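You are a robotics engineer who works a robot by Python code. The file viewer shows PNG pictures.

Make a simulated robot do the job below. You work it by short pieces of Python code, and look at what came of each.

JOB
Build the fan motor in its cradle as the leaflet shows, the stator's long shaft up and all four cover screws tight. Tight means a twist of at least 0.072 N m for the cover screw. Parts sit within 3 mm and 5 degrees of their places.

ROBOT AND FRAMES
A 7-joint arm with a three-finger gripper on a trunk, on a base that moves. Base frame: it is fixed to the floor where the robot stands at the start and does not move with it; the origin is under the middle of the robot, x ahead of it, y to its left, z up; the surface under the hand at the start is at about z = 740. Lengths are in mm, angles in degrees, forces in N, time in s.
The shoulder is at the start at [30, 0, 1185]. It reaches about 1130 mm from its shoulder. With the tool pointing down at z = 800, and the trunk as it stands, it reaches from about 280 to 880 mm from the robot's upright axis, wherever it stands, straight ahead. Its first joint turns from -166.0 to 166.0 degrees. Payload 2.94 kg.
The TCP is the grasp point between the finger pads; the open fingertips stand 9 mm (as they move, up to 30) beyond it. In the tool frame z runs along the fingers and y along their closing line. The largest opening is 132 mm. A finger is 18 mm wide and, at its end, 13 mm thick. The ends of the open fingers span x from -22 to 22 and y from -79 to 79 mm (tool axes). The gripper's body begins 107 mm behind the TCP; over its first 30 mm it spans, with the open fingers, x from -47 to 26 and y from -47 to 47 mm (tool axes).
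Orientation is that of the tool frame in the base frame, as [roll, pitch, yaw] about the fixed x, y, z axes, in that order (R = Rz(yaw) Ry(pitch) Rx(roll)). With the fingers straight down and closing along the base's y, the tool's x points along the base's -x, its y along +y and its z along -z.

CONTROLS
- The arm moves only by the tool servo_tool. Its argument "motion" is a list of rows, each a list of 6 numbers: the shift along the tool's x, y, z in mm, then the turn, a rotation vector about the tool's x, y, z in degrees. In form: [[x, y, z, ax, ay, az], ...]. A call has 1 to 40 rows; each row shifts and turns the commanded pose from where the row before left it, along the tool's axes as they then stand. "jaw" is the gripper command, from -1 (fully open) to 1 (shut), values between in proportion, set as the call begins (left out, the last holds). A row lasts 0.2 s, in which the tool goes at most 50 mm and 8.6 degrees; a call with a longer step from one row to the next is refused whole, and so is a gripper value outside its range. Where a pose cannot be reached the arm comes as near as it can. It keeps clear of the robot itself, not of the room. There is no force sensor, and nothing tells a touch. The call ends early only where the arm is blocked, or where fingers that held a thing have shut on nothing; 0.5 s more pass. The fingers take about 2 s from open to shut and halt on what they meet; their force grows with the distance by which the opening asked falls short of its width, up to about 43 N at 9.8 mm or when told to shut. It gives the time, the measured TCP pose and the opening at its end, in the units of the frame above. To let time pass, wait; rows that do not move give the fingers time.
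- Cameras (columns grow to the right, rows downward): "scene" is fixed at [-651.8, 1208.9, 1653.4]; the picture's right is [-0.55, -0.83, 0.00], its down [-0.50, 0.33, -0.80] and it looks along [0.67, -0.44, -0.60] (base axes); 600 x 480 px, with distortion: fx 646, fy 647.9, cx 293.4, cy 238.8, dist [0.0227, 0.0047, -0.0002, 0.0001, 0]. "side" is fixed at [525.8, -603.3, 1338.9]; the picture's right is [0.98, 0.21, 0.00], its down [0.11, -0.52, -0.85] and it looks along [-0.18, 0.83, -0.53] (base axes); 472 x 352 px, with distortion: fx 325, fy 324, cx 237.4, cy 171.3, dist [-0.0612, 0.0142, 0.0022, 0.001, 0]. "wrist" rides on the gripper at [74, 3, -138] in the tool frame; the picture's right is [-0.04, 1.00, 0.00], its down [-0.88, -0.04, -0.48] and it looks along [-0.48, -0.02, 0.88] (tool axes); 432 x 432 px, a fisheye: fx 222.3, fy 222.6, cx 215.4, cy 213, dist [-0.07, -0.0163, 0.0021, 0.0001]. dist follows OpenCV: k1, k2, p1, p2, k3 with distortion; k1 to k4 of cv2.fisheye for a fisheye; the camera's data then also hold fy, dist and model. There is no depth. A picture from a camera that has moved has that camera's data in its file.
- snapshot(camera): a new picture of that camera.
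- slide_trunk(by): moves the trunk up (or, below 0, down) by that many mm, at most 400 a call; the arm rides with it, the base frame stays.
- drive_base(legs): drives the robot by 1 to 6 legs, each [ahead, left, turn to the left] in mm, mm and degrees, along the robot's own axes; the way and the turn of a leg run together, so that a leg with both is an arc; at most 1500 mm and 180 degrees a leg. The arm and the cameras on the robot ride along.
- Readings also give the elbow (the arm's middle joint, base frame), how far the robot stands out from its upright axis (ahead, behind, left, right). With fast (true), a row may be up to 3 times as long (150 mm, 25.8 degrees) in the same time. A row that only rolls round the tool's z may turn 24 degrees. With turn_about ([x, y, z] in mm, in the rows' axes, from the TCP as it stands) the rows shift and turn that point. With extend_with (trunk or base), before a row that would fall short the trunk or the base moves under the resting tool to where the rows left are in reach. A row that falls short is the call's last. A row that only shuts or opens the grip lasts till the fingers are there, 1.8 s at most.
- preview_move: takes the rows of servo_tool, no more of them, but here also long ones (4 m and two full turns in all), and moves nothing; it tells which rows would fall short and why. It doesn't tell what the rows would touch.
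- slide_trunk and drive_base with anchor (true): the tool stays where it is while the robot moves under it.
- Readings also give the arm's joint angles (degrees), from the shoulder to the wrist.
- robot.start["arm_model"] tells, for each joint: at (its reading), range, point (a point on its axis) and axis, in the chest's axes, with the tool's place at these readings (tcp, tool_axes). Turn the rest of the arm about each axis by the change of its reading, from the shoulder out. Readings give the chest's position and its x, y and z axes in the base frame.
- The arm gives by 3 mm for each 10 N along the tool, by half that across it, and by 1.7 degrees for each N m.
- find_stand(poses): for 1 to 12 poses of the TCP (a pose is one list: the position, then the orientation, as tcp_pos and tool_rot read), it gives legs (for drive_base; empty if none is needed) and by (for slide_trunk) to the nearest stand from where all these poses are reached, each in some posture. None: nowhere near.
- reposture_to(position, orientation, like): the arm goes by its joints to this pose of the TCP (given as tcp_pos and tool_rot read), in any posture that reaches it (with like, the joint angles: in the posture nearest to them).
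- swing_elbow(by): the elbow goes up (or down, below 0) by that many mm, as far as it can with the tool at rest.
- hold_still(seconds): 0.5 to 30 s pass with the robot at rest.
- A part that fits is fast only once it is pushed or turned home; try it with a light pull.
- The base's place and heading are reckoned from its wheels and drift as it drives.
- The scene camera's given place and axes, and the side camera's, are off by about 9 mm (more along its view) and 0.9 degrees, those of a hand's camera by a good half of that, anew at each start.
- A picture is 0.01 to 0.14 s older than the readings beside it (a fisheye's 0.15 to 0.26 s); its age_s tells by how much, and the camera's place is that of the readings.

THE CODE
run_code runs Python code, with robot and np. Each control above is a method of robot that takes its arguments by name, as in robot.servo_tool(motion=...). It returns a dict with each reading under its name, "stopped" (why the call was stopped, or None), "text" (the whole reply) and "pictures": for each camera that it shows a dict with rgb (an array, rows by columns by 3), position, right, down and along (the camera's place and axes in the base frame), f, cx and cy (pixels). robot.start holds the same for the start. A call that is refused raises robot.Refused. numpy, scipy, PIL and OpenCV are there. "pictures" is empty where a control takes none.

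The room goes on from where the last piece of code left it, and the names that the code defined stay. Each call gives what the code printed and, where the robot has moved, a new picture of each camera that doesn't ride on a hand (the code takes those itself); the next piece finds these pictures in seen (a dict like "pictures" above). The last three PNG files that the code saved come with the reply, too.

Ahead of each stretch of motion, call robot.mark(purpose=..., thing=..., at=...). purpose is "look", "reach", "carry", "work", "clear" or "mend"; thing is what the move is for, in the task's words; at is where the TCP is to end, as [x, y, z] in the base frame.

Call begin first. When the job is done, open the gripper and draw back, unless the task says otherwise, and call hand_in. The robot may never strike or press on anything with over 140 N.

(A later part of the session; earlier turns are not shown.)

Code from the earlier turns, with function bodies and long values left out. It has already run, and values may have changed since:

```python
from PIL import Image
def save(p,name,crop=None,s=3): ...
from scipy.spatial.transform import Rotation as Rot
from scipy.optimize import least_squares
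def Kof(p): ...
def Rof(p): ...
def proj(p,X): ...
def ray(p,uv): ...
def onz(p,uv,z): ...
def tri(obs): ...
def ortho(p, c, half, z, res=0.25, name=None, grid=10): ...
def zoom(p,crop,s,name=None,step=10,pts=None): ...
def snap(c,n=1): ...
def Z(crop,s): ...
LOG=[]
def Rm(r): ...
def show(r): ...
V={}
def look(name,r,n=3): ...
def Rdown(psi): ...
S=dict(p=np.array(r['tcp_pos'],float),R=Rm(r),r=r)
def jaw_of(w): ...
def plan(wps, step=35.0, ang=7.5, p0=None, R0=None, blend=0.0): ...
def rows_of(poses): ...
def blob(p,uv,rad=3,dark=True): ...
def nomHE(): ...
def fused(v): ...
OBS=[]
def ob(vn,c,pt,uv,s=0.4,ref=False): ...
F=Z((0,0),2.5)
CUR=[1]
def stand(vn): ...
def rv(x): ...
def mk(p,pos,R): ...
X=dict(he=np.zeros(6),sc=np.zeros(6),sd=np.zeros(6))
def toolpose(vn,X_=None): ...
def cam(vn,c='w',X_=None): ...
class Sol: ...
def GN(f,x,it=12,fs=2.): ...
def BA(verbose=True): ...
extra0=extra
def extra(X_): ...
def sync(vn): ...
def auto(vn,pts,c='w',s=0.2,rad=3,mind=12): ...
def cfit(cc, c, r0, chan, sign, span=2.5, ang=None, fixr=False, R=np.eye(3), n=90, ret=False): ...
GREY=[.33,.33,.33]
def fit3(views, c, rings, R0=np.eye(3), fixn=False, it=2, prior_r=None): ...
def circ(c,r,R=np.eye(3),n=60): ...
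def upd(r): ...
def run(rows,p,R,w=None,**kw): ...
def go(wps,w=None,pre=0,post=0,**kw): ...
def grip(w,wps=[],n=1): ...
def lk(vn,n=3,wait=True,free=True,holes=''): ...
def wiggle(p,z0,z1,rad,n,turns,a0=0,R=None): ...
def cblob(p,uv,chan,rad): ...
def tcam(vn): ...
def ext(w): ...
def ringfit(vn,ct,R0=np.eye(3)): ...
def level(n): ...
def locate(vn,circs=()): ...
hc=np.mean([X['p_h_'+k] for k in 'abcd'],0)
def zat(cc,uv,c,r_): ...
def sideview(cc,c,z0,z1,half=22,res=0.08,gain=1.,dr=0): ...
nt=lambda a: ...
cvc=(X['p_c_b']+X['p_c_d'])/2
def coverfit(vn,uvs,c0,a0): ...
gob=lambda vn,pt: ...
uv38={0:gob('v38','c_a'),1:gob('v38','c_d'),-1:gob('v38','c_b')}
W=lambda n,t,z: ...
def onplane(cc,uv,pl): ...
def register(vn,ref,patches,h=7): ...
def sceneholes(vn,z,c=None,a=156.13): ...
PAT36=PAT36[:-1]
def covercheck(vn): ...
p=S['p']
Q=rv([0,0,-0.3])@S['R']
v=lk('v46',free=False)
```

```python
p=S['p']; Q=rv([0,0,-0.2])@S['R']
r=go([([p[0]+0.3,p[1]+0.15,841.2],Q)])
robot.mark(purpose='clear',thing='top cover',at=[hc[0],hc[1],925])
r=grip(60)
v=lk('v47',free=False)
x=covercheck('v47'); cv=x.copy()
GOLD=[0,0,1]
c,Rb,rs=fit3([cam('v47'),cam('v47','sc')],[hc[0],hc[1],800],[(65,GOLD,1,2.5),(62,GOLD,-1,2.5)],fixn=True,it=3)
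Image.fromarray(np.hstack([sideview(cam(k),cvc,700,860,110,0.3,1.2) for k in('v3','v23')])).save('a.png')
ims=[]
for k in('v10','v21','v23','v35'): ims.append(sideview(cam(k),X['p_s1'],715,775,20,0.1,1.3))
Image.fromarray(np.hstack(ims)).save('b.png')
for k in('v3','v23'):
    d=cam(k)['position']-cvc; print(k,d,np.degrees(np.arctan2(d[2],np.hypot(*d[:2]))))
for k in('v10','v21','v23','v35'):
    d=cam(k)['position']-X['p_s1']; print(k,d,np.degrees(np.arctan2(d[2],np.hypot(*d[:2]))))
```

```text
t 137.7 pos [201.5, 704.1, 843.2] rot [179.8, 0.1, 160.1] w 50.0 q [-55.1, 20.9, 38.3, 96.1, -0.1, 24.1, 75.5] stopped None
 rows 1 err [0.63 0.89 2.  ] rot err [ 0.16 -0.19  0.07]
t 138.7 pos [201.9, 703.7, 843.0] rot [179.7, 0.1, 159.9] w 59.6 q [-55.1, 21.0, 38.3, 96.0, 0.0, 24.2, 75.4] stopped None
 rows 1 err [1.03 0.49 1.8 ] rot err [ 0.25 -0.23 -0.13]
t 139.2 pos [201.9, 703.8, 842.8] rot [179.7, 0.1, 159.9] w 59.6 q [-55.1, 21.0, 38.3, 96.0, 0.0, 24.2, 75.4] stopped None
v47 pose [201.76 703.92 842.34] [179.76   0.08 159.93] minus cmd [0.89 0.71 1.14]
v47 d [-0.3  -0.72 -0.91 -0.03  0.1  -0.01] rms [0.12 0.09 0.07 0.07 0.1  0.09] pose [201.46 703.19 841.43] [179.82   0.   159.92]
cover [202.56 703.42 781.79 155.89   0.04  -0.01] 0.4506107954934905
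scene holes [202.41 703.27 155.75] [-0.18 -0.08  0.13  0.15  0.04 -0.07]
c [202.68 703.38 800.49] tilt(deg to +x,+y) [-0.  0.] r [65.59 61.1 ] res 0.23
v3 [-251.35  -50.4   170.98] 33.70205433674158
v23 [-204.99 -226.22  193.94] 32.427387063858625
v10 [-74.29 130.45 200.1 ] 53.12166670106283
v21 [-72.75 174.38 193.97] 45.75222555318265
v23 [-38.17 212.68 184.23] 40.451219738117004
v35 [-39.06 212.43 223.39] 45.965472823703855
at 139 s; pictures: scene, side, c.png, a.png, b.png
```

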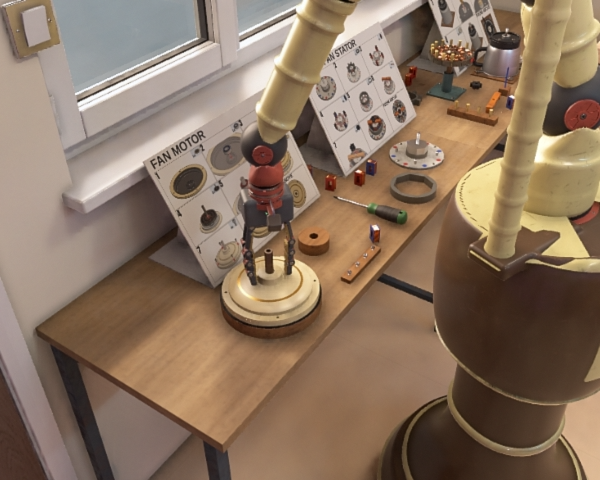

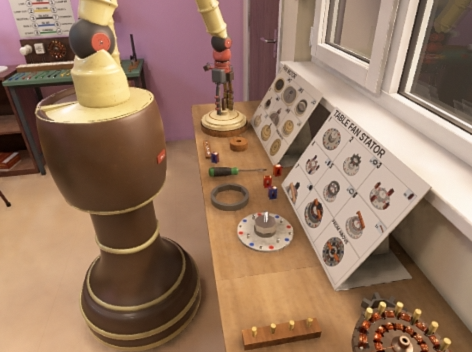

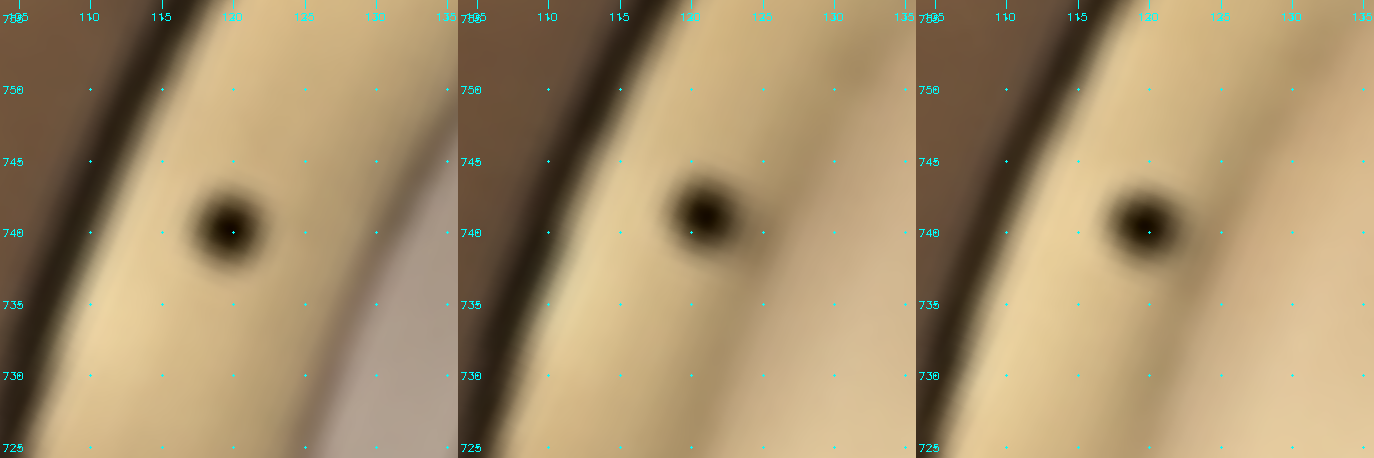

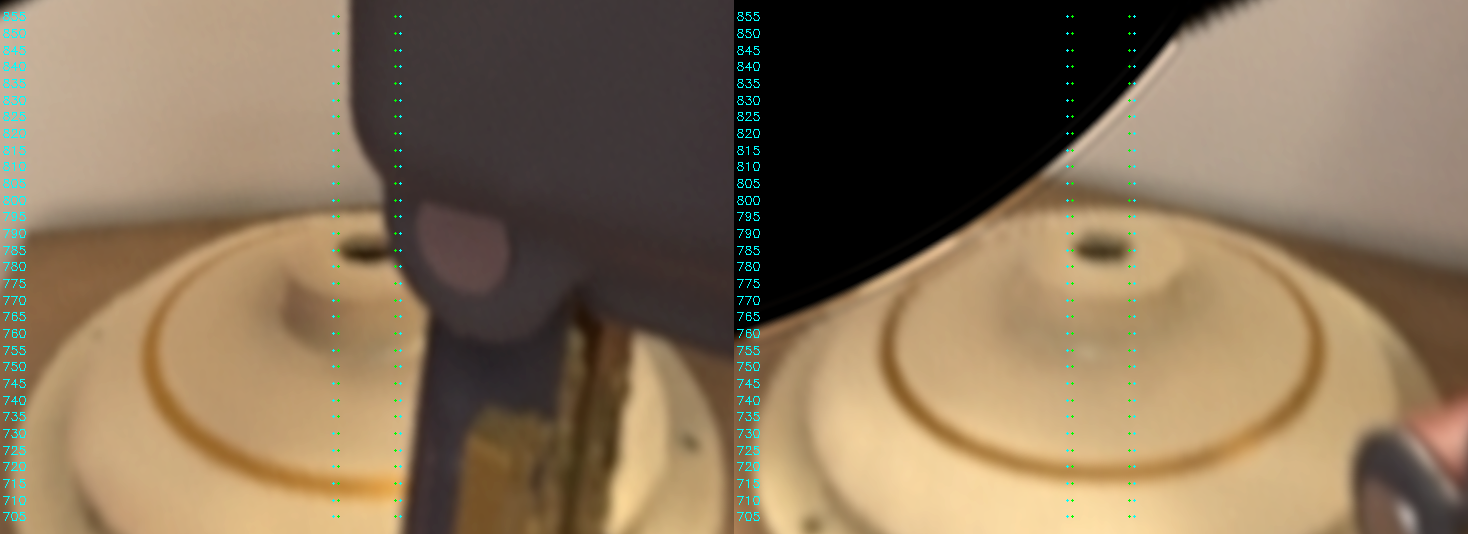

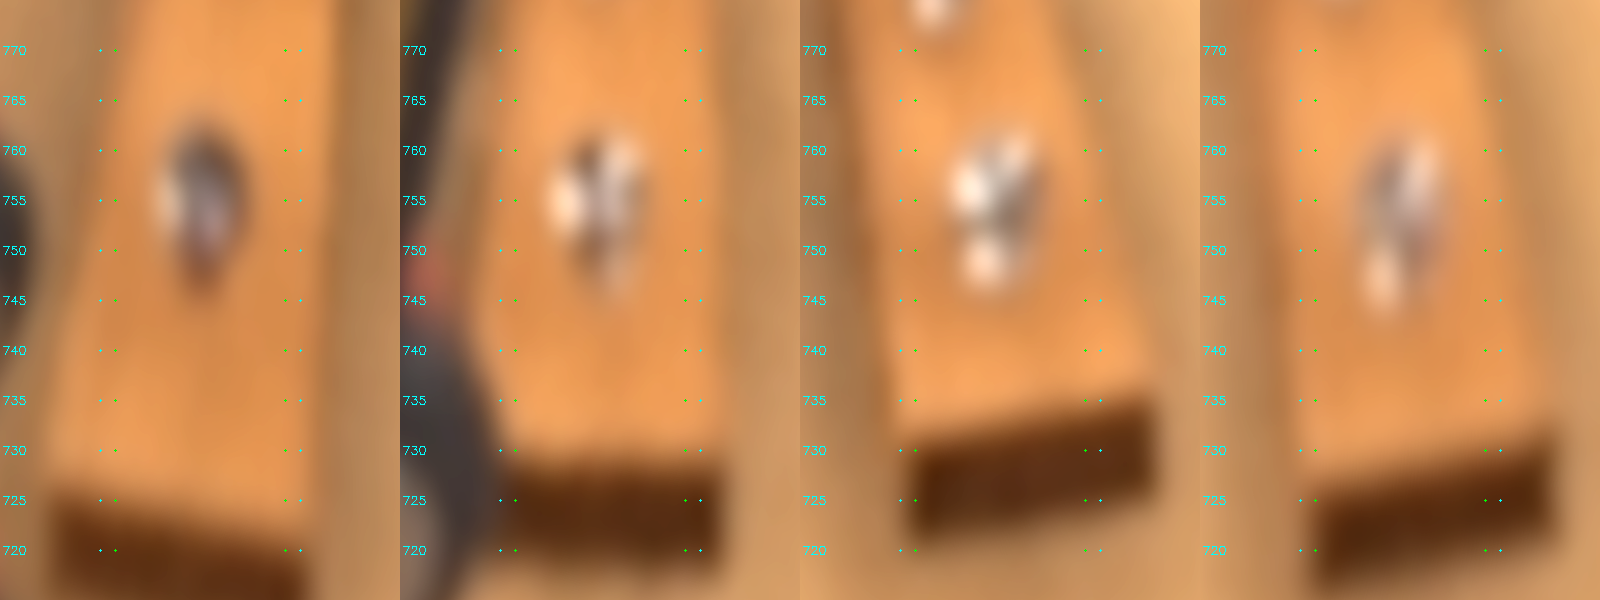

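```python
AM=robot.start['arm_model']; AP=np.array(AM['point']); AX=np.array(AM['axis']); AX/=np.linalg.norm(AX,axis=1)[:,None]; Q0=np.array(AM['at']); RNG=np.array(AM['range'])
def fk(q,chest,head=0):
    R=np.eye(3); t=np.zeros(3); pts=[]
    for i in range(7):
        pts.append(R@AP[i]+t); Ri=rv(AX[i]*(q[i]-Q0[i])); t=t+R@(AP[i]-Ri@AP[i]); R=R@Ri
    H=rv([0,0,head]); return chest+H@(R@np.array(AM['tcp'])+t),H@R@np.array(AM['tool_axes']).T,chest+np.array(pts)@H.T
def ik(p,R,q0,chest,head=0):
    def f(q):
        a,B_,_=fk(q,chest,head); return np.r_[a-p,np.degrees(Rot.from_matrix(B_@R.T).as_rotvec())*5,(q[2]-0.39*q[3])*0.3,(q-q0)*0.002]
    s=least_squares(f,q0,method='lm'); return s.x,np.linalg.norm(s.fun[:6])
def Rtilt(psi,al): return Rdown(psi)@rv([0,-al,0])
print(Rtilt(0,25))
def track(poses,q,chest,head=0,n=6):
    out=[]
    for (p0,a0,b0),(p1,a1,b1) in zip(poses[:-1],poses[1:]):
        mn=99
        for s in np.linspace(0,1,n+1)[1:]:
            q,e=ik(p0+(p1-p0)*s,Rtilt(a0+(a1-a0)*s,b0+(b1-b0)*s),q,chest,head); mn=min(mn,abs(q[5]))
        print('  ',a1,q.round(0),round(e,1),'minJ6',round(mn))
    return q
gp=np.array([-6.3,0,28])
tp=lambda c,z,psi,al=25:(np.array([c[0],c[1],z])-Rtilt(psi,al)@gp,psi,al)
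for n_,t_,dz in((-100,560,-150),(-140,540,-150)):
    ch=W(n_,t_,1184+dz); print(n_,t_,dz,ch)
    q,e=ik(np.array([hc[0],hc[1],925]),Rdown(160),np.array([-20,15,35,95,0,30,40.]),ch)
    L=[(np.array([hc[0],hc[1],925]),160,0)]
    for s_,h_,a_ in(('s1','a',336),('s2','b',246),('s3','c',156),('s4','d',66)): L+=[tp(X['p_'+s_],755,201),tp(X['p_h_'+h_],790,a_)]
    track(L,q,ch)
Image.fromarray(np.vstack([ortho(cam(k),[340,335],(125,65),753.5,0.22,grid=20) for k in('v31','v25')])).save('a.png')
zoom(V['v47']['sd'],(200,145,285,190),14,'b.png');
```

```text
[[ 0.91  0.   -0.42]
 [-0.   -1.   -0.  ]
 [-0.42  0.   -0.91]]
-100 560 -150 [-294.04  486.97 1034.  ]
   201 [   1.   -7.   48.  122.  122.   10. -142.] 0.0 minJ6 5
   336 [ -11.   35.   27.   69.   15.   71. -152.] 0.0 minJ6 18
   201 [   6.   -6.   47.  120.  109.   12. -135.] 0.0 minJ6 12
   246 [  -3.   -5.   44.  114.   57.   26. -115.] 0.0 minJ6 13
   201 [  11.   -4.   46.  118.   98.   13. -128.] 0.0 minJ6 13
   156 [ -49.   -1.   43.  110.  309.   31. -242.] 0.0 minJ6 5
   201 [  16.   -1.   45.  116.   89.   14. -123.] 0.0 minJ6 5
   66 [ -37.   37.   26.   66.  348.   74. -203.] 0.0 minJ6 4
-140 540 -150 [-324.22  453.96 1034.  ]
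   201 [  -5.   -3.   46.  118.  124.    8. -139.] 0.0 minJ6 6
   336 [ -13.   40.   24.   62.   15.   75. -150.] 0.0 minJ6 16
   201 [   0.   -2.   45.  117.  110.    9. -130.] 0.0 minJ6 9
   246 [  -7.   -1.   43.  109.   56.   26. -109.] 0.0 minJ6 11
   201 [   5.   -1.   45.  115.   98.   11. -122.] 0.0 minJ6 11
   156 [ -49.    5.   40.  104.  312.   33. -245.] 0.0 minJ6 5
   201 [  10.    1.   44.  113.   88.   12. -117.] 0.0 minJ6 4
   66 [-38.  44.  22.  57. 168. -79. -24.] 0.0 minJ6 4
at 139 s; pictures: a.png, b.png
```

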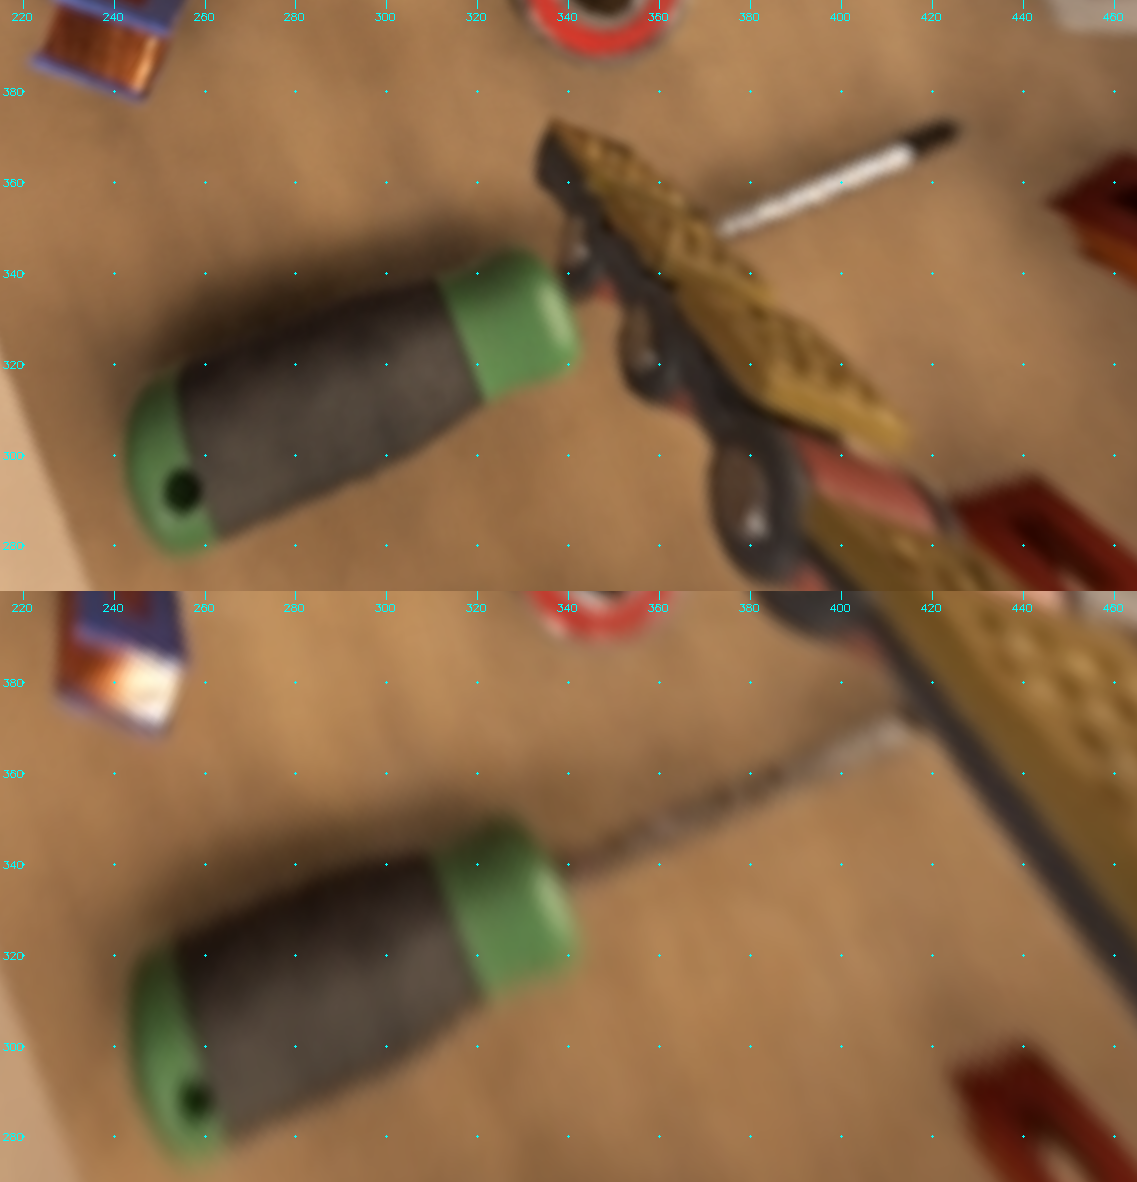

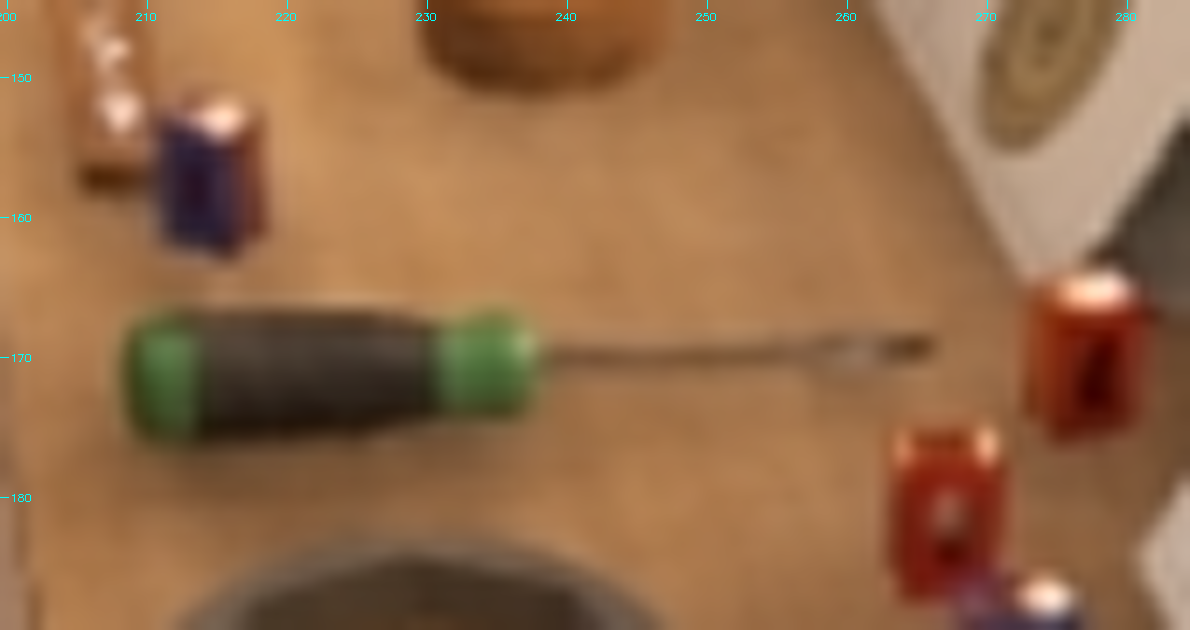

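```python
gp=np.array([7.0,0,29.8])
def Rhor(az,pitch,gam):
    # tool z along azimuth az, pitched down, x up, rolled so that +y is higher
    return Rot.from_euler('z',az,degrees=True).as_matrix()@rv([0,pitch,0])@np.array([[0,0,1.],[0,-1,0],[1,0,0]])@rv([0,0,-gam])
print(Rhor(20,2,12))
def trackR(poses,q,chest,n=8):
    for (p0,R0),(p1,R1) in zip(poses[:-1],poses[1:]):
        mn=99; d=Rot.from_matrix(R0.T@R1).as_rotvec()
        for s in np.linspace(0,1,n+1)[1:]:
            q,e=ik(p0+(p1-p0)*s,R0@Rot.from_rotvec(d*s).as_matrix(),q,chest); mn=min(mn,abs(q[5]))
        print('   R',q.round(0),round(e,1),'minJ6',round(mn))
    return q
for n_,t_,dz in((-120,560,0),(-120,560,-150)):
    ch=W(n_,t_,1184+dz); print(n_,t_,dz,ch)
    q,e=ik(np.array([hc[0],hc[1],925]),Rdown(160),np.array([-20,15,35,95,0,30,40.]),ch)
    L=[(np.array([hc[0],hc[1],925]),160,0),tp(X['p_s1'],753,50),tp(X['p_h_d'],790,66),tp(X['p_s2'],753,50),tp(X['p_h_c'],790,156),(np.array([170,600,880]),195,0),tp(X['p_s3'],753,235),tp(X['p_h_b'],790,246),tp(X['p_s4'],753,235),tp(X['p_h_a'],790,336),(np.array([250,450,900]),200,0),(np.array([250,400,900]),110,0),(np.array([250,350,900]),20,0)]
    q=track(L,q,ch)
    q=trackR([(np.array([250,350,900.]),Rdown(20)),(W(290,192,770),Rhor(20,2,12)),(W(360,192,758),Rhor(20,2,12)),(W(360,220,900),Rhor(20,2,12)),(np.array([166,620,960.]),Rdown(20))],q,ch)
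```

```text
[[-0.04  0.34  0.94]
 [ 0.21 -0.92  0.34]
 [ 0.98  0.21 -0.03]]
-120 560 0 [-312.72  479.8  1184.  ]
   50 [-15.  37.  34.  87. -21.  44. 163.] 0.0 minJ6 27
   66 [-36.  52.  24.  62. -13.  65. 158.] 0.0 minJ6 47
   50 [-11.  38.  34.  87. -22.  44. 161.] 0.0 minJ6 44
   156 [-47.  22.  41. 105. -82.  24. 150.] 0.0 minJ6 24
   195 [-15.  14.  40. 101.  -0.  25.   1.] 0.0 minJ6 9
   235 [  15.   28.   41.  104.   92.   23. -160.] 0.0 minJ6 8
   246 [  -5.   20.   42.  108.   98.   22. -157.] 0.0 minJ6 22
   235 [  19.   29.   39.  101.   83.   24. -155.] 0.0 minJ6 22
   336 [ -12.   49.   25.   65.   16.   62. -154.] 0.0 minJ6 28
   200 [  3.  19.  36.  93.  -0.  33. -22.] 0.0 minJ6 27
   110 [ 8. 19. 36. 92. -0. 33. 62.] 0.0 minJ6 33
   20 [ 13.  20.  35.  91.  -0.  34. 147.] 0.0 minJ6 33
   R [ 51.  66.  35.  91. 109.  92. -24.] 0.0 minJ6 13
   R [ 41.  68.  34.  87. 119.  92. -20.] 0.0 minJ6 92
   R [ 39.  45.  40. 103. 121.  92. -18.] 0.0 minJ6 92
   R [-18.   4.  39. 101. 180. -35.  -2.] 0.0 minJ6 4
-120 560 -150 [-312.72  479.8  1034.  ]
   50 [-15.  20.  35.  91. -17.  57. 157.] 0.0 minJ6 44
   66 [-36.  38.  25.  64. -13.  76. 156.] 0.0 minJ6 59
   50 [-12.  20.  35.  90. -19.  57. 155.] 0.0 minJ6 57
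   156 [-47.   1.  42. 107. -49.  32. 114.] 0.0 minJ6 32
   195 [-15.  -3.  39. 100.  -0.  44.   1.] 0.0 minJ6 26
   235 [  15.    5.   42.  108.   56.   28. -121.] 0.0 minJ6 22
   246 [  -5.   -3.   43.  110.   54.   27. -109.] 0.0 minJ6 27
   235 [  19.    7.   41.  105.   53.   30. -121.] 0.0 minJ6 27
   336 [ -12.   36.   26.   67.   15.   73. -151.] 0.0 minJ6 37
   200 [  3.   5.  35.  90.  -0.  50. -22.] 0.0 minJ6 43
   110 [ 8.  5. 35. 90. -0. 50. 62.] 0.0 minJ6 50
   20 [ 13.   7.  34.  88.  -0.  51. 147.] 0.0 minJ6 50
   R [ 50.  41.  41. 105. 110.  90. -18.] 0.0 minJ6 22
   R [ 41.  44.  39. 101. 119.  90. -15.] 0.0 minJ6 90
   R [ 39.  18.  44. 112. 121.  85.  -7.] 0.0 minJ6 85
   R [-18.  -8.  37.  96.  -0.  55. 178.] 0.0 minJ6 14
at 139 s; pictures: none, as the robot has not moved
```

```python
sync('v47'); p=S['p']; s1=X['p_s1']
robot.mark(purpose='reach',thing='cover screw',at=list(tp(s1,753,48)[0]))
r=go([([p[0],p[1],930],Rdown(160),32),([205,640,935],Rdown(125),30),([208,570,925],Rdown(88),30)],w=40,ang=8.3,blend=1)
v=lk('v48'); register('v48','v47',[(proj(cam('v47'),onplane(cam('v36'),[u],pl))[0],pl) for u,pl in PAT36[:1]]) if False else None
r=robot.drive_base(legs=[[-195,198,0]],anchor=True); upd(r); print(r['text'])
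r=robot.slide_trunk(by=-150,anchor=True); upd(r); print(r['text'])
CUR[0]=2
v=lk('v49')
save(V['v48']['w'],'a.png',s=2);save(v['w'],'w.png',s=2.5)
```

```text
t 142.4 pos [207.1, 570.8, 926.5] rot [179.8, -0.2, 88.1] w 39.7 q [-43.8, 2.6, 38.6, 112.6, 0.2, 25.7, 135.8] stopped None
 rows 13 err [-0.9  0.8  1.5] rot err [ 0.19 -0.21  0.1 ]
t 142.9 pos [207.1, 570.5, 926.7] rot [179.9, -0.2, 88.2] w 39.7 q [-43.8, 2.6, 38.6, 112.7, 0.2, 25.7, 135.8] stopped None
v48 pose [207.47 570.46 926.14] [179.91  -0.22  88.18] minus cmd [-0.53  0.46  1.14]
t 148.9 pos [202.6, 575.1, 926.6] rot [179.8, 0.0, 88.1] w 39.7 q [-10.0, 12.0, 35.3, 100.4, 0.0, 31.8, 102.1] stopped None
t: 148.9
tcp_pos: [202.6, 575.1, 926.6]
tool_rot: [179.8, 0.0, 88.1]
gripper_width: 39.7
joint angles: [-10.0, 12.0, 35.3, 100.4, 0.0, 31.8, 102.1]
elbow: [-52.2, 526.2, 1521.0]
trunk travel left (down, up): [-248.0, 292.0]
robot x, y, heading: [-322.9, 483.0, 0.2]
stands out: [580.0, 295.0, 299.0, 270.0]
chest position: [-314.4, 485.2, 1183.3]
chest axes: [[1.0, 0.0045, -0.004], [-0.0045, 1.0, -0.002], [0.0039, 0.002, 1.0]]
t 152.1 pos [203.3, 573.7, 927.2] rot [179.7, 0.0, 88.1] w 39.7 q [-10.1, 0.3, 30.7, 99.0, 0.0, 49.5, 102.2] stopped None
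t: 152.1
tcp_pos: [203.3, 573.7, 927.2]
tool_rot: [179.7, 0.0, 88.1]
gripper_width: 39.7
joint angles: [-10.1, 0.3, 30.7, 99.0, 0.0, 49.5, 102.2]
elbow: [-138.6, 507.6, 1432.9]
trunk travel left (down, up): [-98.0, 442.0]
robot x, y, heading: [-322.8, 482.9, 0.2]
stands out: [579.0, 295.0, 298.0, 270.0]
chest position: [-315.5, 485.8, 1036.7]
chest axes: [[1.0, 0.0045, -0.0037], [-0.0045, 1.0, -0.0015], [0.0037, 0.0015, 1.0]]
t 152.6 pos [204.5, 574.7, 926.3] rot [179.8, 0.0, 88.1] w 39.7 q [-10.1, 0.4, 30.8, 99.0, 0.0, 49.4, 102.2] stopped None
v49 pose [203.65 574.52 925.83] [179.78  -0.01  88.15] minus cmd [-3.83  4.06 -0.3 ]
at 153 s; pictures: scene, side, a.png, w.png
```

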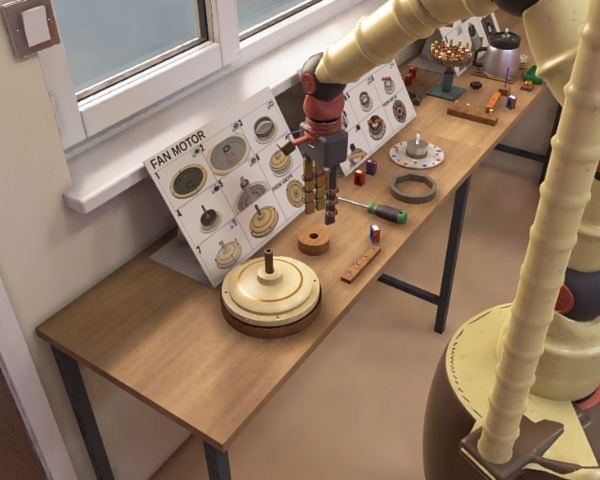

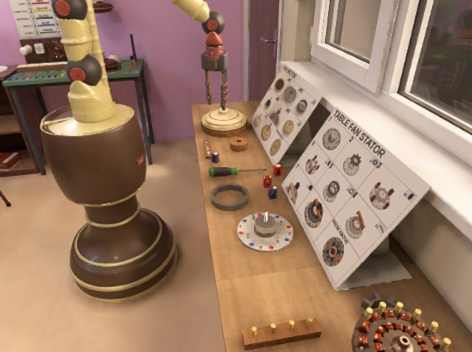

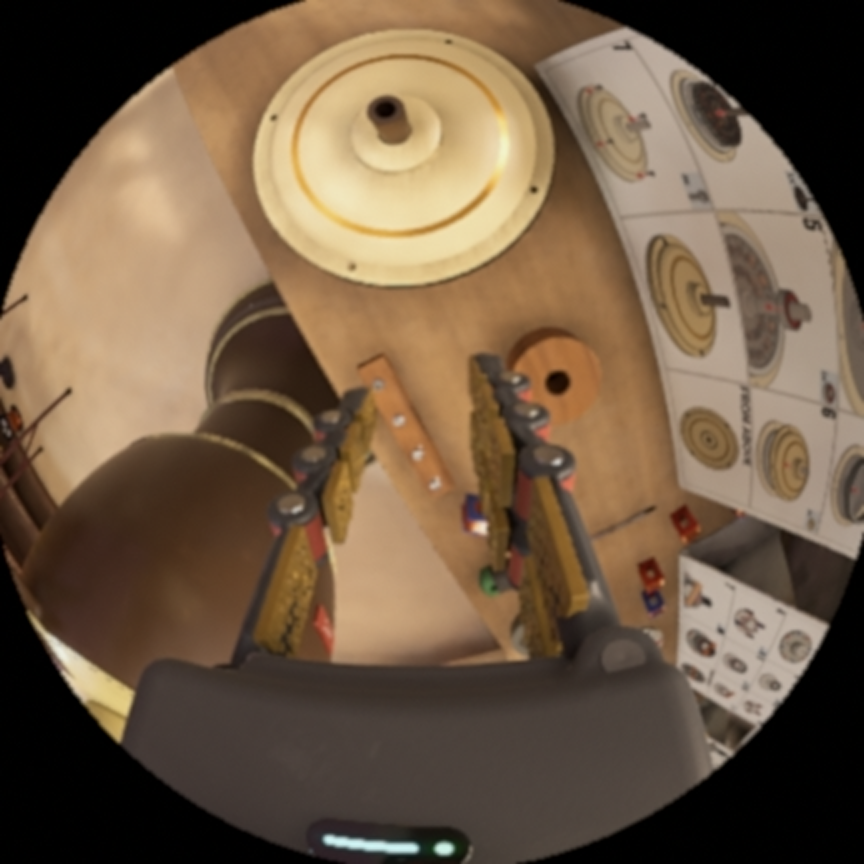

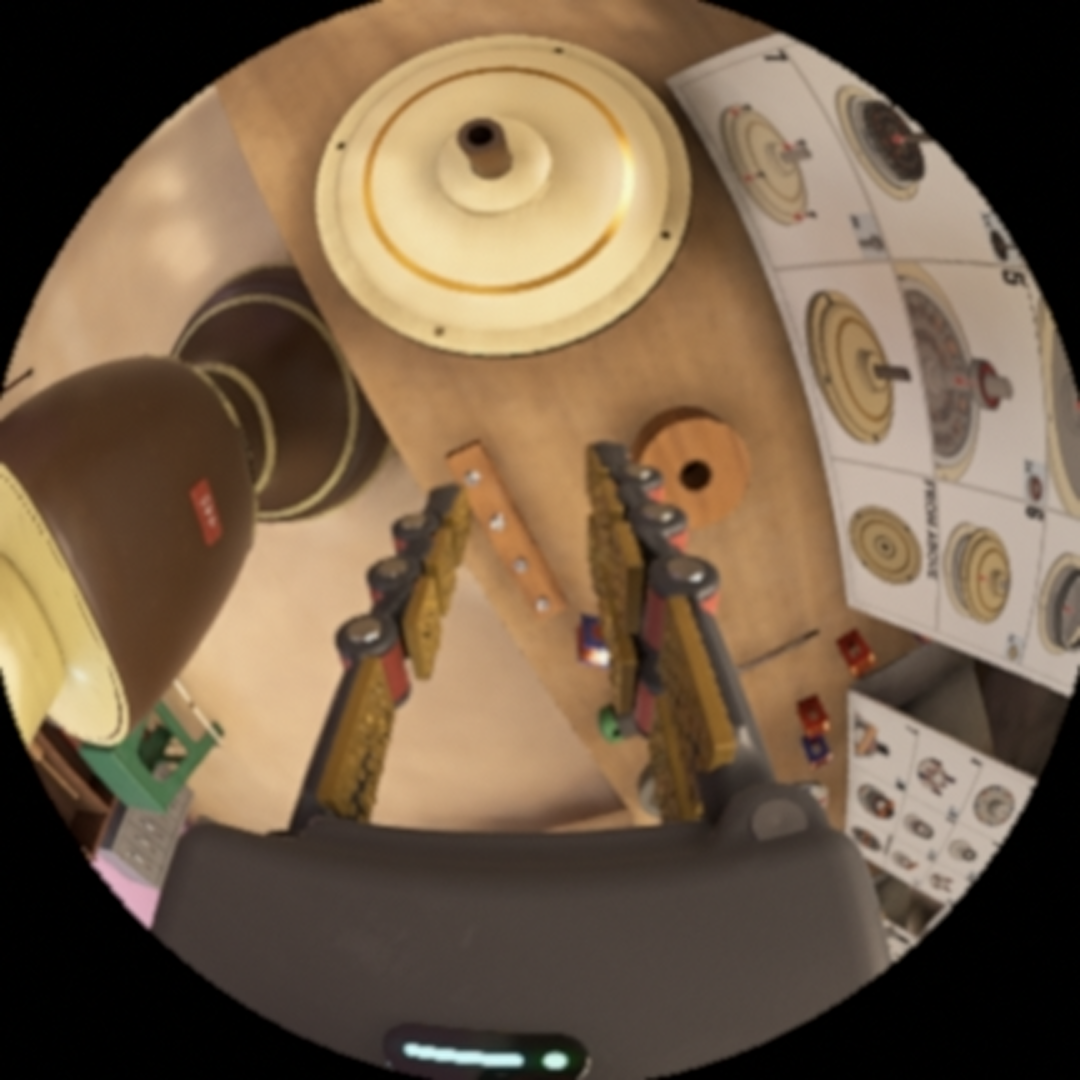

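```python
for i,k in enumerate('dcba'):
    a=np.radians(cv[3]+90*(i-1)); X['p_k_'+k]=cv[:3]+90.83*np.array([np.cos(a),np.sin(a),0])
X['p_top']=np.array([202.7,703.5,874.2]); X['p_puck']=np.array([304.8,522.8,766.]); X['st2']=np.zeros(3)
F2=Z((0,0),2)
for k,uv in dict(k_d=(558,50),k_c=(341,146),k_b=(439,331),k_a=(665,235)).items(): ob('v49','w',k,F(*uv),0.2,True)
for k,uv in dict(k_d=(448,42),k_c=(273,118),k_b=(352,267),k_a=(533,189)).items(): ob('v48','w',k,F2(*uv),0.2,True)
auto('v47',['k_b','k_c','k_d'],rad=4); auto('v49',['k_b','k_c','k_d'],c='sc')
for k,uv in dict(s1=(472,477),s2=(497,521),s3=(521,565),s4=(542,604)).items(): ob('v49','w',k,F(*uv),0.5)
for vn,c_ in(('v48','w'),('v49','w'),('v49','sc'),('v47','w')):
    ob(vn,c_,'top',proj(cam(vn,c_),cfit(cam(vn,c_),X['p_top'],4.3,GREY,1,3)[0])[0],0.25)
for vn,c_ in(('v48','w'),('v49','w'),('v49','sc'),('v47','w'),('v31','w'),('v32','w'),('v29','w')):
    f=cfit(cam(vn,c_),X['p_puck'],9,[1,0,0],1,5); ob(vn,c_,'puck',proj(cam(vn,c_),f[0])[0],0.25)
for k,uv in dict(s4=(436,109),s3=(511,55),s2=(583,17),hh=(189,396),tip=(530,659)).items(): ob('v31','w',k,F(*uv),0.5)
OBS[:]=[o for o in OBS if o[0] not in('v5','v6','v7','v23','v38','v12','v14','v28','v35','v34','v21')]
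keep={k:X.pop(k) for k in list(X) if k[:2]=='d_' and not any(o[0]==k[2:] for o in OBS)}
BA(['he','sc','st','p_h','p_k','p_s','p_t','p_puck','d_v4','d_v31'])
KEEP=keep; X.update(keep)
```

```text
v47 k_b [124.61 188.18] [0.08 0.02] 64.0
v47 k_c [214.49  95.48] [-0.04 -0.02] 64.5
v47 k_d [299.14 192.86] [-0.01  0.07] 51.9
v49 k_b [314.21 280.23] [ 0.12 -0.04] 40.8
v49 k_c [277.29 317.08] [-3.29 -3.08] 25.8
v49 k_d [225.42 292.04] [-0.02 -0.26] 31.7
code10:52: RuntimeWarning: invalid value encountered in sqrt
  X.update({k:a.copy() for k,a in un(s.x).items()}); sd=un(np.sqrt(np.diag(np.linalg.pinv(s.jac.T@s.jac))))
cost 522.2647691062566 n 655 321
he [ 5.46  4.45 -4.95 -0.61 -0.05  0.14] +- [0.37 0.24 1.18 0.06 0.05 0.04]
sc [ 6.5  -3.28 -2.21  0.52  0.11 -1.21] +- [1.81 1.27 2.18 0.08 0.07 0.06]
st0 [-0.95  6.25  0.15] +- [0.84 0.95 0.11]
p_h_a [284.83 666.93 777.  ] +- [0.37 0.26 1.2 ]
p_h_b [165.   620.77 777.08] +- [0.33 0.26 1.19]
p_h_c [118.82 740.61 777.07] +- [0.32 0.25 1.19]
p_h_d [238.66 786.8  777.08] +- [0.35 0.25 1.19]
p_shaft [303.8  523.02 879.85] +- [0.63 0.41 1.6 ]
p_s1 [168.45 526.1  756.04] +- [0.53 0.5  1.27]
p_s2 [180.72 494.55 755.98] +- [0.5  0.44 1.28]
p_s3 [192.81 462.37 756.04] +- [0.5  0.44 1.28]
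p_s4 [204.84 430.24 756.07] +- [0.5  0.46 1.28]
p_tip [433.34 369.14 742.95] +- [1.88 1.04 2.57]
p_hh [255.99 304.18 769.01] +- [0.6  1.12 1.86]
p_tc1 [-39.97 954.17 738.59] +- [0.99 0.81 1.85]
p_tc2 [ 410.95 1127.1   738.64] +- [2.28 1.27 1.89]
d_v47 [-0.14 -0.56 -0.31 -0.08  0.02 -0.02] +- [0.26 0.25 0.3  0.07 0.07 0.06]
p_k_d [238.94 786.68 783.59] +- [0.47 0.35 1.27]
p_k_c [119.99 740.58 788.  ] +- [0.41 0.35 1.29]
p_k_b [164.47 620.9  783.18] +- [0.37 0.35 1.26]
p_k_a [339.01 680.54 549.88] +- [100.07  25.55 428.34]
p_top [202.21 704.69 875.63] +- [0.42 0.32 1.24]
p_puck [303.56 523.36 768.16] +- [0.37 0.32 1.24]
st2 [ 3.99 -3.83 -0.04] +- [0.85 0.79 0.11]
d_v49 [ 0.02 -0.02  0.77 -0.01 -0.09  0.01] +- [0.4  0.4  0.35 0.07 0.08 0.08]
d_v48 [ 0.59  0.19 -0.2   0.1   0.03 -0.05] +- [0.36 0.32 0.34 0.07 0.07 0.07]
d_v31 [ 0.18  0.06 -0.02  0.   -0.01 -0.02] +- [0.27 0.28 0.34 0.08 0.08 0.07]
  outlier ('v0', 'w', 'tc1') [-2.84  0.16]
  outlier ('v49', 'w', 'k_c') [-0.16 -0.59]
  outlier ('v49', 'w', 'top') [-1.55 -0.11]
  outlier ('v48', 'w', 'k_c') [-0.17 -0.55]
  outlier ('v48', 'w', 'top') [0.53 0.94]
  outlier ('v47', 'w', 'k_c') [-0.14  0.84]
  outlier ('v49', 'sc', 'k_c') [2.94 0.63]
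at 153 s; pictures: none, as the robot has not moved
```

```python
ob('v49','sc','k_c',blob(V['v49']['sc'],np.array([277.2,316.8]),2),0.2)
ob('v49','w','top',cblob(V['v49']['w'],F(481,135),[-1,-1,-1],5),0.3); ob('v48','w','top',cblob(V['v48']['w'],F2(385,110),[-1,-1,-1],5),0.3)
X['p_k_a']=np.array([285,666.5,783.])
def extra(X_):
    out=extra0(X_)+[(X_['p_T56_ftip'][2]-29.3)/0.6]
    hs=np.array([X_['p_k_'+k] for k in 'abcd']); d=hs-hs.mean(0); out+=list(d[:,2]/0.1); Q=rv([0,0,-90])
    for i in range(3): out+=list((Q@d[i]-d[i+1])[:2]/0.05)
    out+=[(np.linalg.norm(d[0])-np.linalg.norm(X_['p_h_a']-X_['p_h_c'])/2)/0.05]
    return out
def BA2(vb):
    keep={k:X.pop(k) for k in list(X) if k[:2]=='d_' and not any(o[0]==k[2:] and o[1]=='w' for o in OBS)}
    BA(vb); X.update(keep)
BA2(['he','sc','st','p_h','p_k','p_s','p_t','p_puck','d_v4','d_v31','p_T56_ftip'])
print(np.mean([X['p_h_'+k] for k in 'abcd'],0),np.mean([X['p_k_'+k] for k in 'abcd'],0))
```

```text
cost 189.66682750819461 n 666 321
he [ 5.7   4.36 -4.78 -0.54 -0.07  0.14] +- [0.36 0.23 1.17 0.05 0.05 0.04]
sc [ 7.   -2.86 -2.86  0.51  0.08 -1.21] +- [1.76 1.26 2.14 0.08 0.07 0.06]
st0 [-1.14  6.16  0.15] +- [0.84 0.95 0.11]
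p_h_a [284.92 666.86 776.9 ] +- [0.36 0.25 1.19]
p_h_b [165.03 620.67 776.95] +- [0.33 0.25 1.19]
p_h_c [118.83 740.58 776.95] +- [0.32 0.24 1.19]
p_h_d [238.72 786.79 776.98] +- [0.35 0.25 1.19]
p_shaft [303.8  522.94 879.75] +- [0.63 0.41 1.59]
p_s1 [168.58 525.99 755.96] +- [0.52 0.5  1.27]
p_s2 [180.84 494.43 755.9 ] +- [0.49 0.44 1.27]
p_s3 [192.92 462.26 755.96] +- [0.5  0.44 1.27]
p_s4 [204.94 430.15 756.  ] +- [0.5  0.45 1.28]
p_tip [433.45 369.04 742.91] +- [1.88 1.04 2.57]
p_hh [256.01 304.14 768.93] +- [0.59 1.12 1.86]
p_tc1 [-39.83 954.12 738.56] +- [0.99 0.81 1.85]
p_tc2 [ 410.93 1126.89  738.61] +- [2.28 1.27 1.89]
p_T56_ftip [21.15 29.22 29.45] +- [0.7  0.35 0.59]
p_T56_ftipo [21.23 40.6  28.65] +- [1.01 0.41 1.71]
d_v47 [-0.49 -0.75 -0.27 -0.03 -0.01 -0.01] +- [0.26 0.24 0.28 0.07 0.07 0.06]
p_k_d [238.93 786.54 783.03] +- [0.42 0.31 1.2 ]
p_k_c [118.78 740.87 783.01] +- [0.38 0.3  1.2 ]
p_k_b [164.45 620.74 783.  ] +- [0.36 0.3  1.2 ]
p_k_a [284.58 666.4  783.01] +- [0.38 0.32 1.2 ]
p_top [202.25 704.02 874.66] +- [0.39 0.31 1.23]
p_puck [303.54 523.23 768.14] +- [0.37 0.32 1.23]
st2 [ 4.5  -3.96 -0.05] +- [0.82 0.78 0.11]
d_v49 [ 0.03 -0.02  0.46 -0.01  0.02  0.01] +- [0.4  0.4  0.32 0.07 0.07 0.08]
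d_v48 [ 0.48  0.45 -0.22  0.01 -0.03 -0.04] +- [0.35 0.32 0.32 0.07 0.07 0.06]
d_v31 [ 0.24  0.03 -0.01  0.   -0.01 -0.02] +- [0.27 0.28 0.34 0.08 0.08 0.07]
  outlier ('v0', 'w', 'tc1') [-2.78  0.18]
[201.87 703.72 776.95] [201.69 703.64 783.02]
at 153 s; pictures: none, as the robot has not moved
```

```python
hc=np.mean([X['p_k_'+k] for k in 'abcd'],0)
def toW(p):
    s=X.get('st%d'%CUR[0]); c=np.array([-100,300,0.]); return rv([0,0,s[2]])@(np.array(p)-c)+c+[s[0],s[1],0]
def upd(r):
    S['mp']=toW(r['tcp_pos']); S['mR']=Rm(r); S['r']=r; LOG.append({k:v for k,v in r.items() if k!='pictures'}); show(r)
gp=np.array([7.0,0,28.8])
def TP(c,z,psi,st=30,al=25,g=None):
    R=Rtilt(psi,al); return (np.array([c[0],c[1],z])-R@(gp if g is None else g),R,st)
sync('v49'); s1=X['p_s1']
wps=[TP(s1,800,48,30),TP(s1,768,48,16)]
print(robot.preview_move(motion=plan(wps)[0])['text'])
r=go(wps,w=16,blend=1)
v=lk('v50')
auto('v50',['k_a','k_b'],rad=5); f=cfit(cam('v50'),X['p_puck'],9,[1,0,0],1,4); print(f)
save(v['w'],'w.png',s=2.5)
zoom(v['w'],(175,150,255,230),12,'a.png',pts=proj(cam('v50'),[X['p_s1'],X['p_s2']]))
zoom(v['sc'],(320,225,390,290),12,'b.png');
```

```text
every row is in reach
t 155.3 pos [168.0, 534.0, 797.0] rot [-180.0, 25.0, 48.1] w 15.7 q [-13.8, 17.1, 35.7, 91.4, -16.1, 57.7, 157.4] stopped None
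 rows 9 err [ 0.23 -0.52 -0.06] rot err [0.  0.  0.1]
t 155.8 pos [167.9, 534.0, 797.0] rot [-180.0, 25.0, 48.1] w 15.7 q [-13.8, 17.0, 35.7, 91.4, -16.1, 57.7, 157.4] stopped None
v50 pose [172.39 529.53 797.13] [179.97  24.98  48.06] minus cmd [-0.09 -0.79  0.07]
v50 k_a [175.09 -29.11] [-0.09  3.11] 0.4
v50 k_b [102.68 147.8 ] [1.07 1.4 ] 32.1
(array([303.55, 521.43, 768.14]), np.float64(10.24), 0.13, 90)
at 156 s; pictures: scene, side, w.png, a.png, b.png
```

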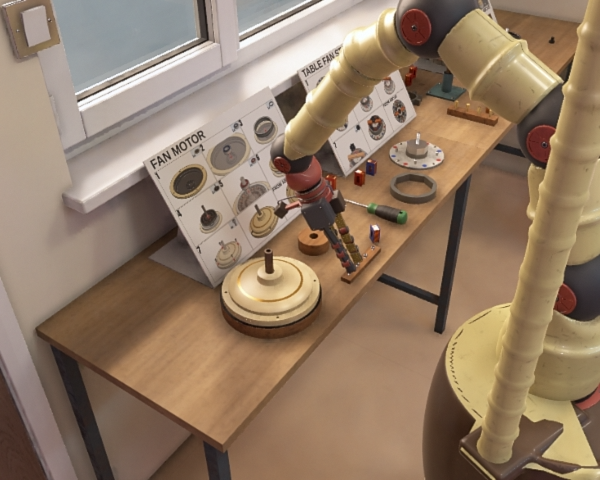

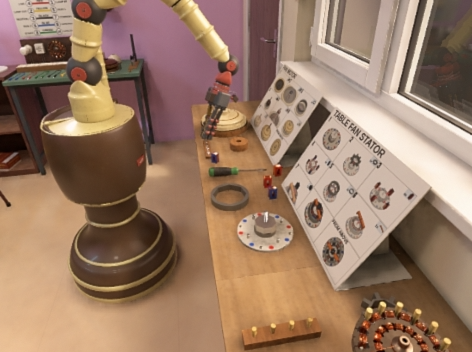

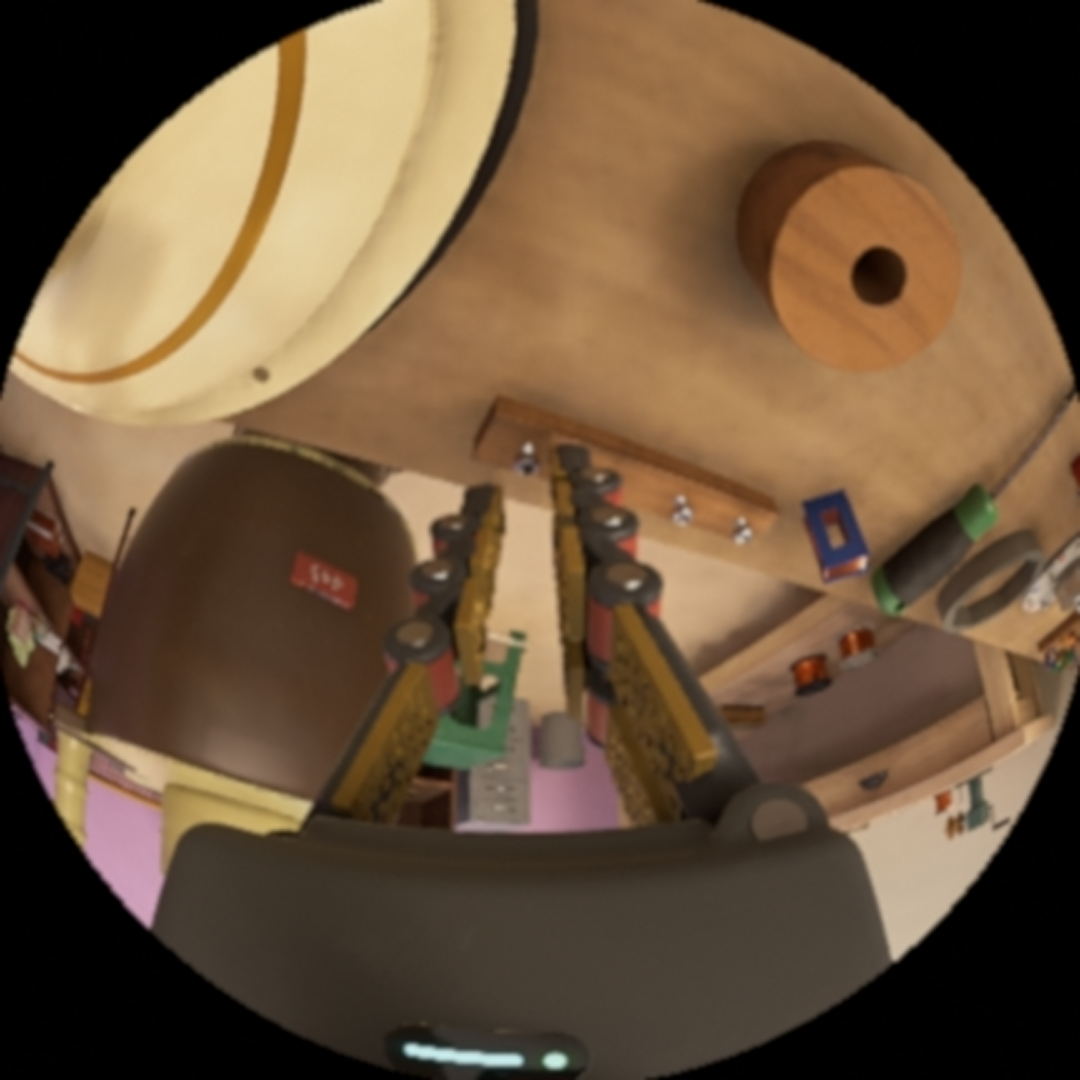

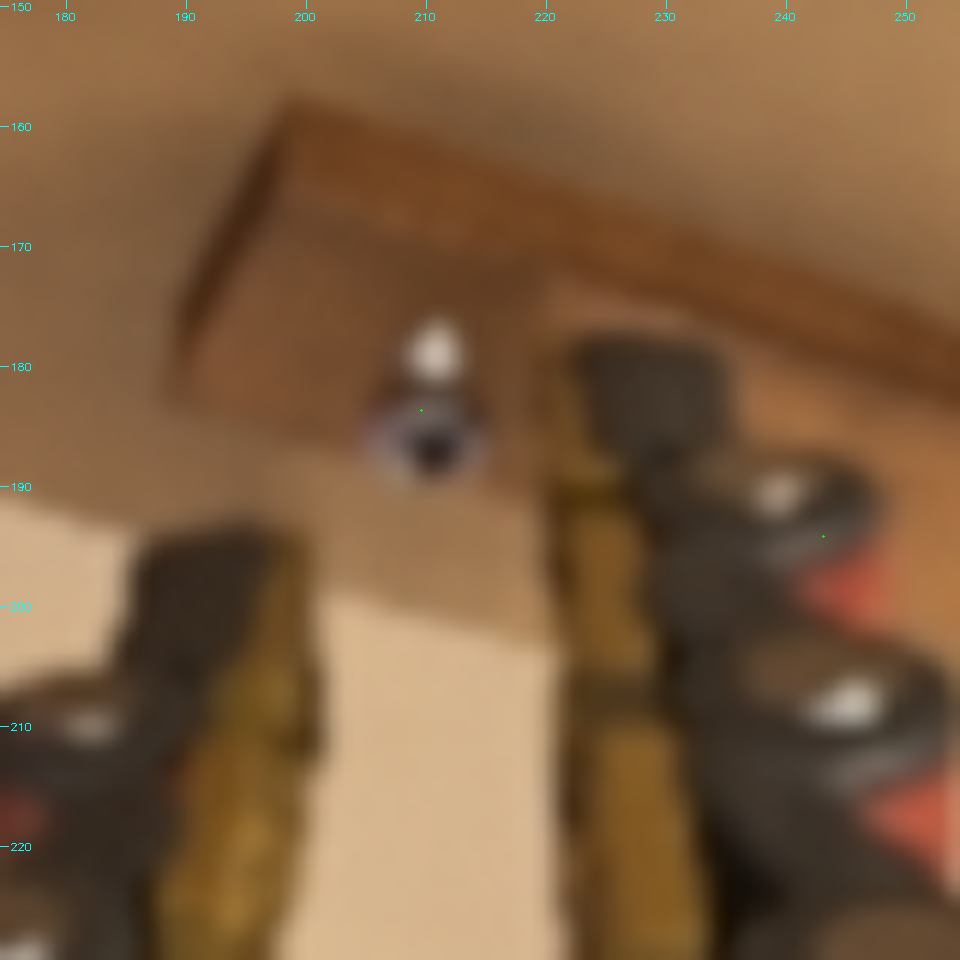

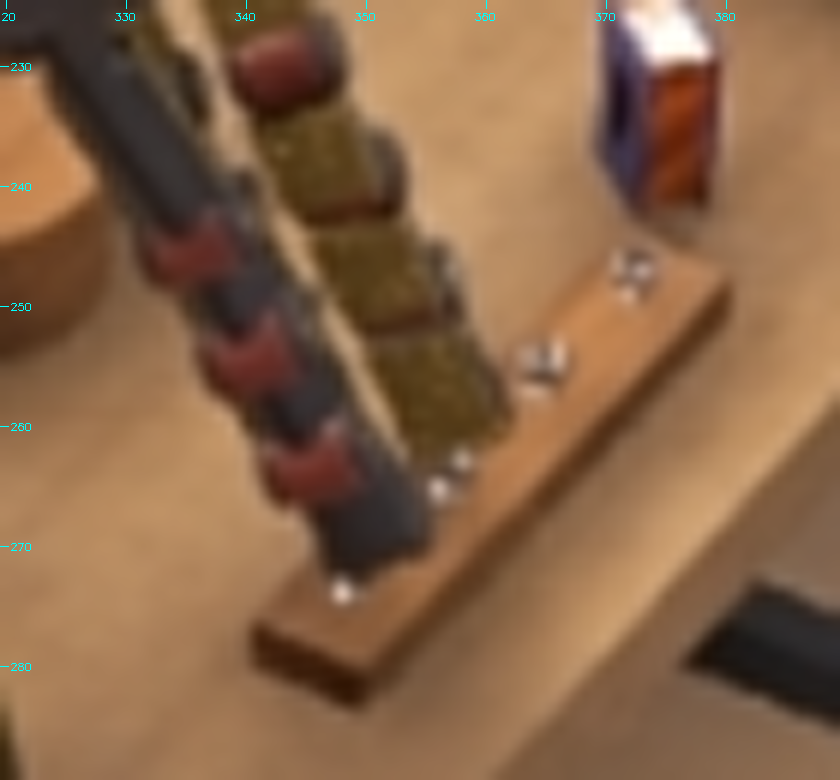

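```python
OBS[:]=[o for o in OBS if o[:3]!=('v50','w','k_a')]
ob('v50','w','puck',proj(cam('v50'),f[0])[0],0.25)
A=Z((175,150),12);B=Z((320,225),12)
ob('v50','w','s1',A(426,432),0.4); ob('v50','w','s3',F(682,514),0.5); ob('v50','w','s4',F(742,533),0.5)
ob('v50','w','e1',A(291,93),0.6); ob('v50','w','e2',A(172,405),0.6); ob('v50','sc','e1',B(249,665),0.4); ob('v50','sc','e2',B(359,668),0.4)
BA2(['he','st','p_k','p_s','p_e','p_puck','d_v49','d_v5'])
p,R=toolpose('v50'); print(p+R@gp)
Image.fromarray(np.hstack([sideview(cam('v50'),X['p_'+k],728,772,12,0.05,1.3) for k in('s1','s3','s4')])).save('a.png')
```

```text
cost 197.80177305392164 n 690 333
he [ 5.83  4.33 -5.84 -0.52 -0.06  0.14] +- [0.34 0.23 0.92 0.05 0.05 0.04]
st0 [-1.28  6.22  0.15] +- [0.83 0.94 0.11]
p_shaft [303.69 522.92 880.88] +- [0.61 0.4  1.41]
p_s1 [168.23 525.91 757.23] +- [0.43 0.41 0.97]
p_s2 [180.79 494.45 757.16] +- [0.48 0.43 0.98]
p_s3 [192.8  462.29 757.24] +- [0.44 0.41 0.97]
p_s4 [204.95 430.26 757.21] +- [0.45 0.44 0.98]
p_k_d [238.92 786.51 784.08] +- [0.39 0.3  0.93]
p_k_c [118.76 740.85 784.05] +- [0.35 0.29 0.93]
p_k_b [164.43 620.7  784.05] +- [0.32 0.28 0.93]
p_k_a [284.56 666.36 784.06] +- [0.34 0.31 0.93]
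p_puck [303.51 523.16 769.4 ] +- [0.34 0.31 0.96]
st2 [ 4.45 -3.56 -0.05] +- [0.71 0.64 0.1 ]
d_v49 [ 0.06 -0.36  0.5  -0.04  0.01  0.  ] +- [0.34 0.35 0.31 0.07 0.07 0.07]
d_v50 [-0.03  0.34 -0.27 -0.    0.01  0.01] +- [0.34 0.35 0.28 0.08 0.08 0.07]
p_e1 [173.61 545.34 739.88] +- [0.65 0.68 1.26]
p_e2 [152.03 537.24 751.  ] +- [0.69 0.69 1.2 ]
  outlier ('v0', 'w', 'tc1') [-2.78  0.17]
[168.42 525.93 767.8 ]
at 156 s; pictures: a.png
```

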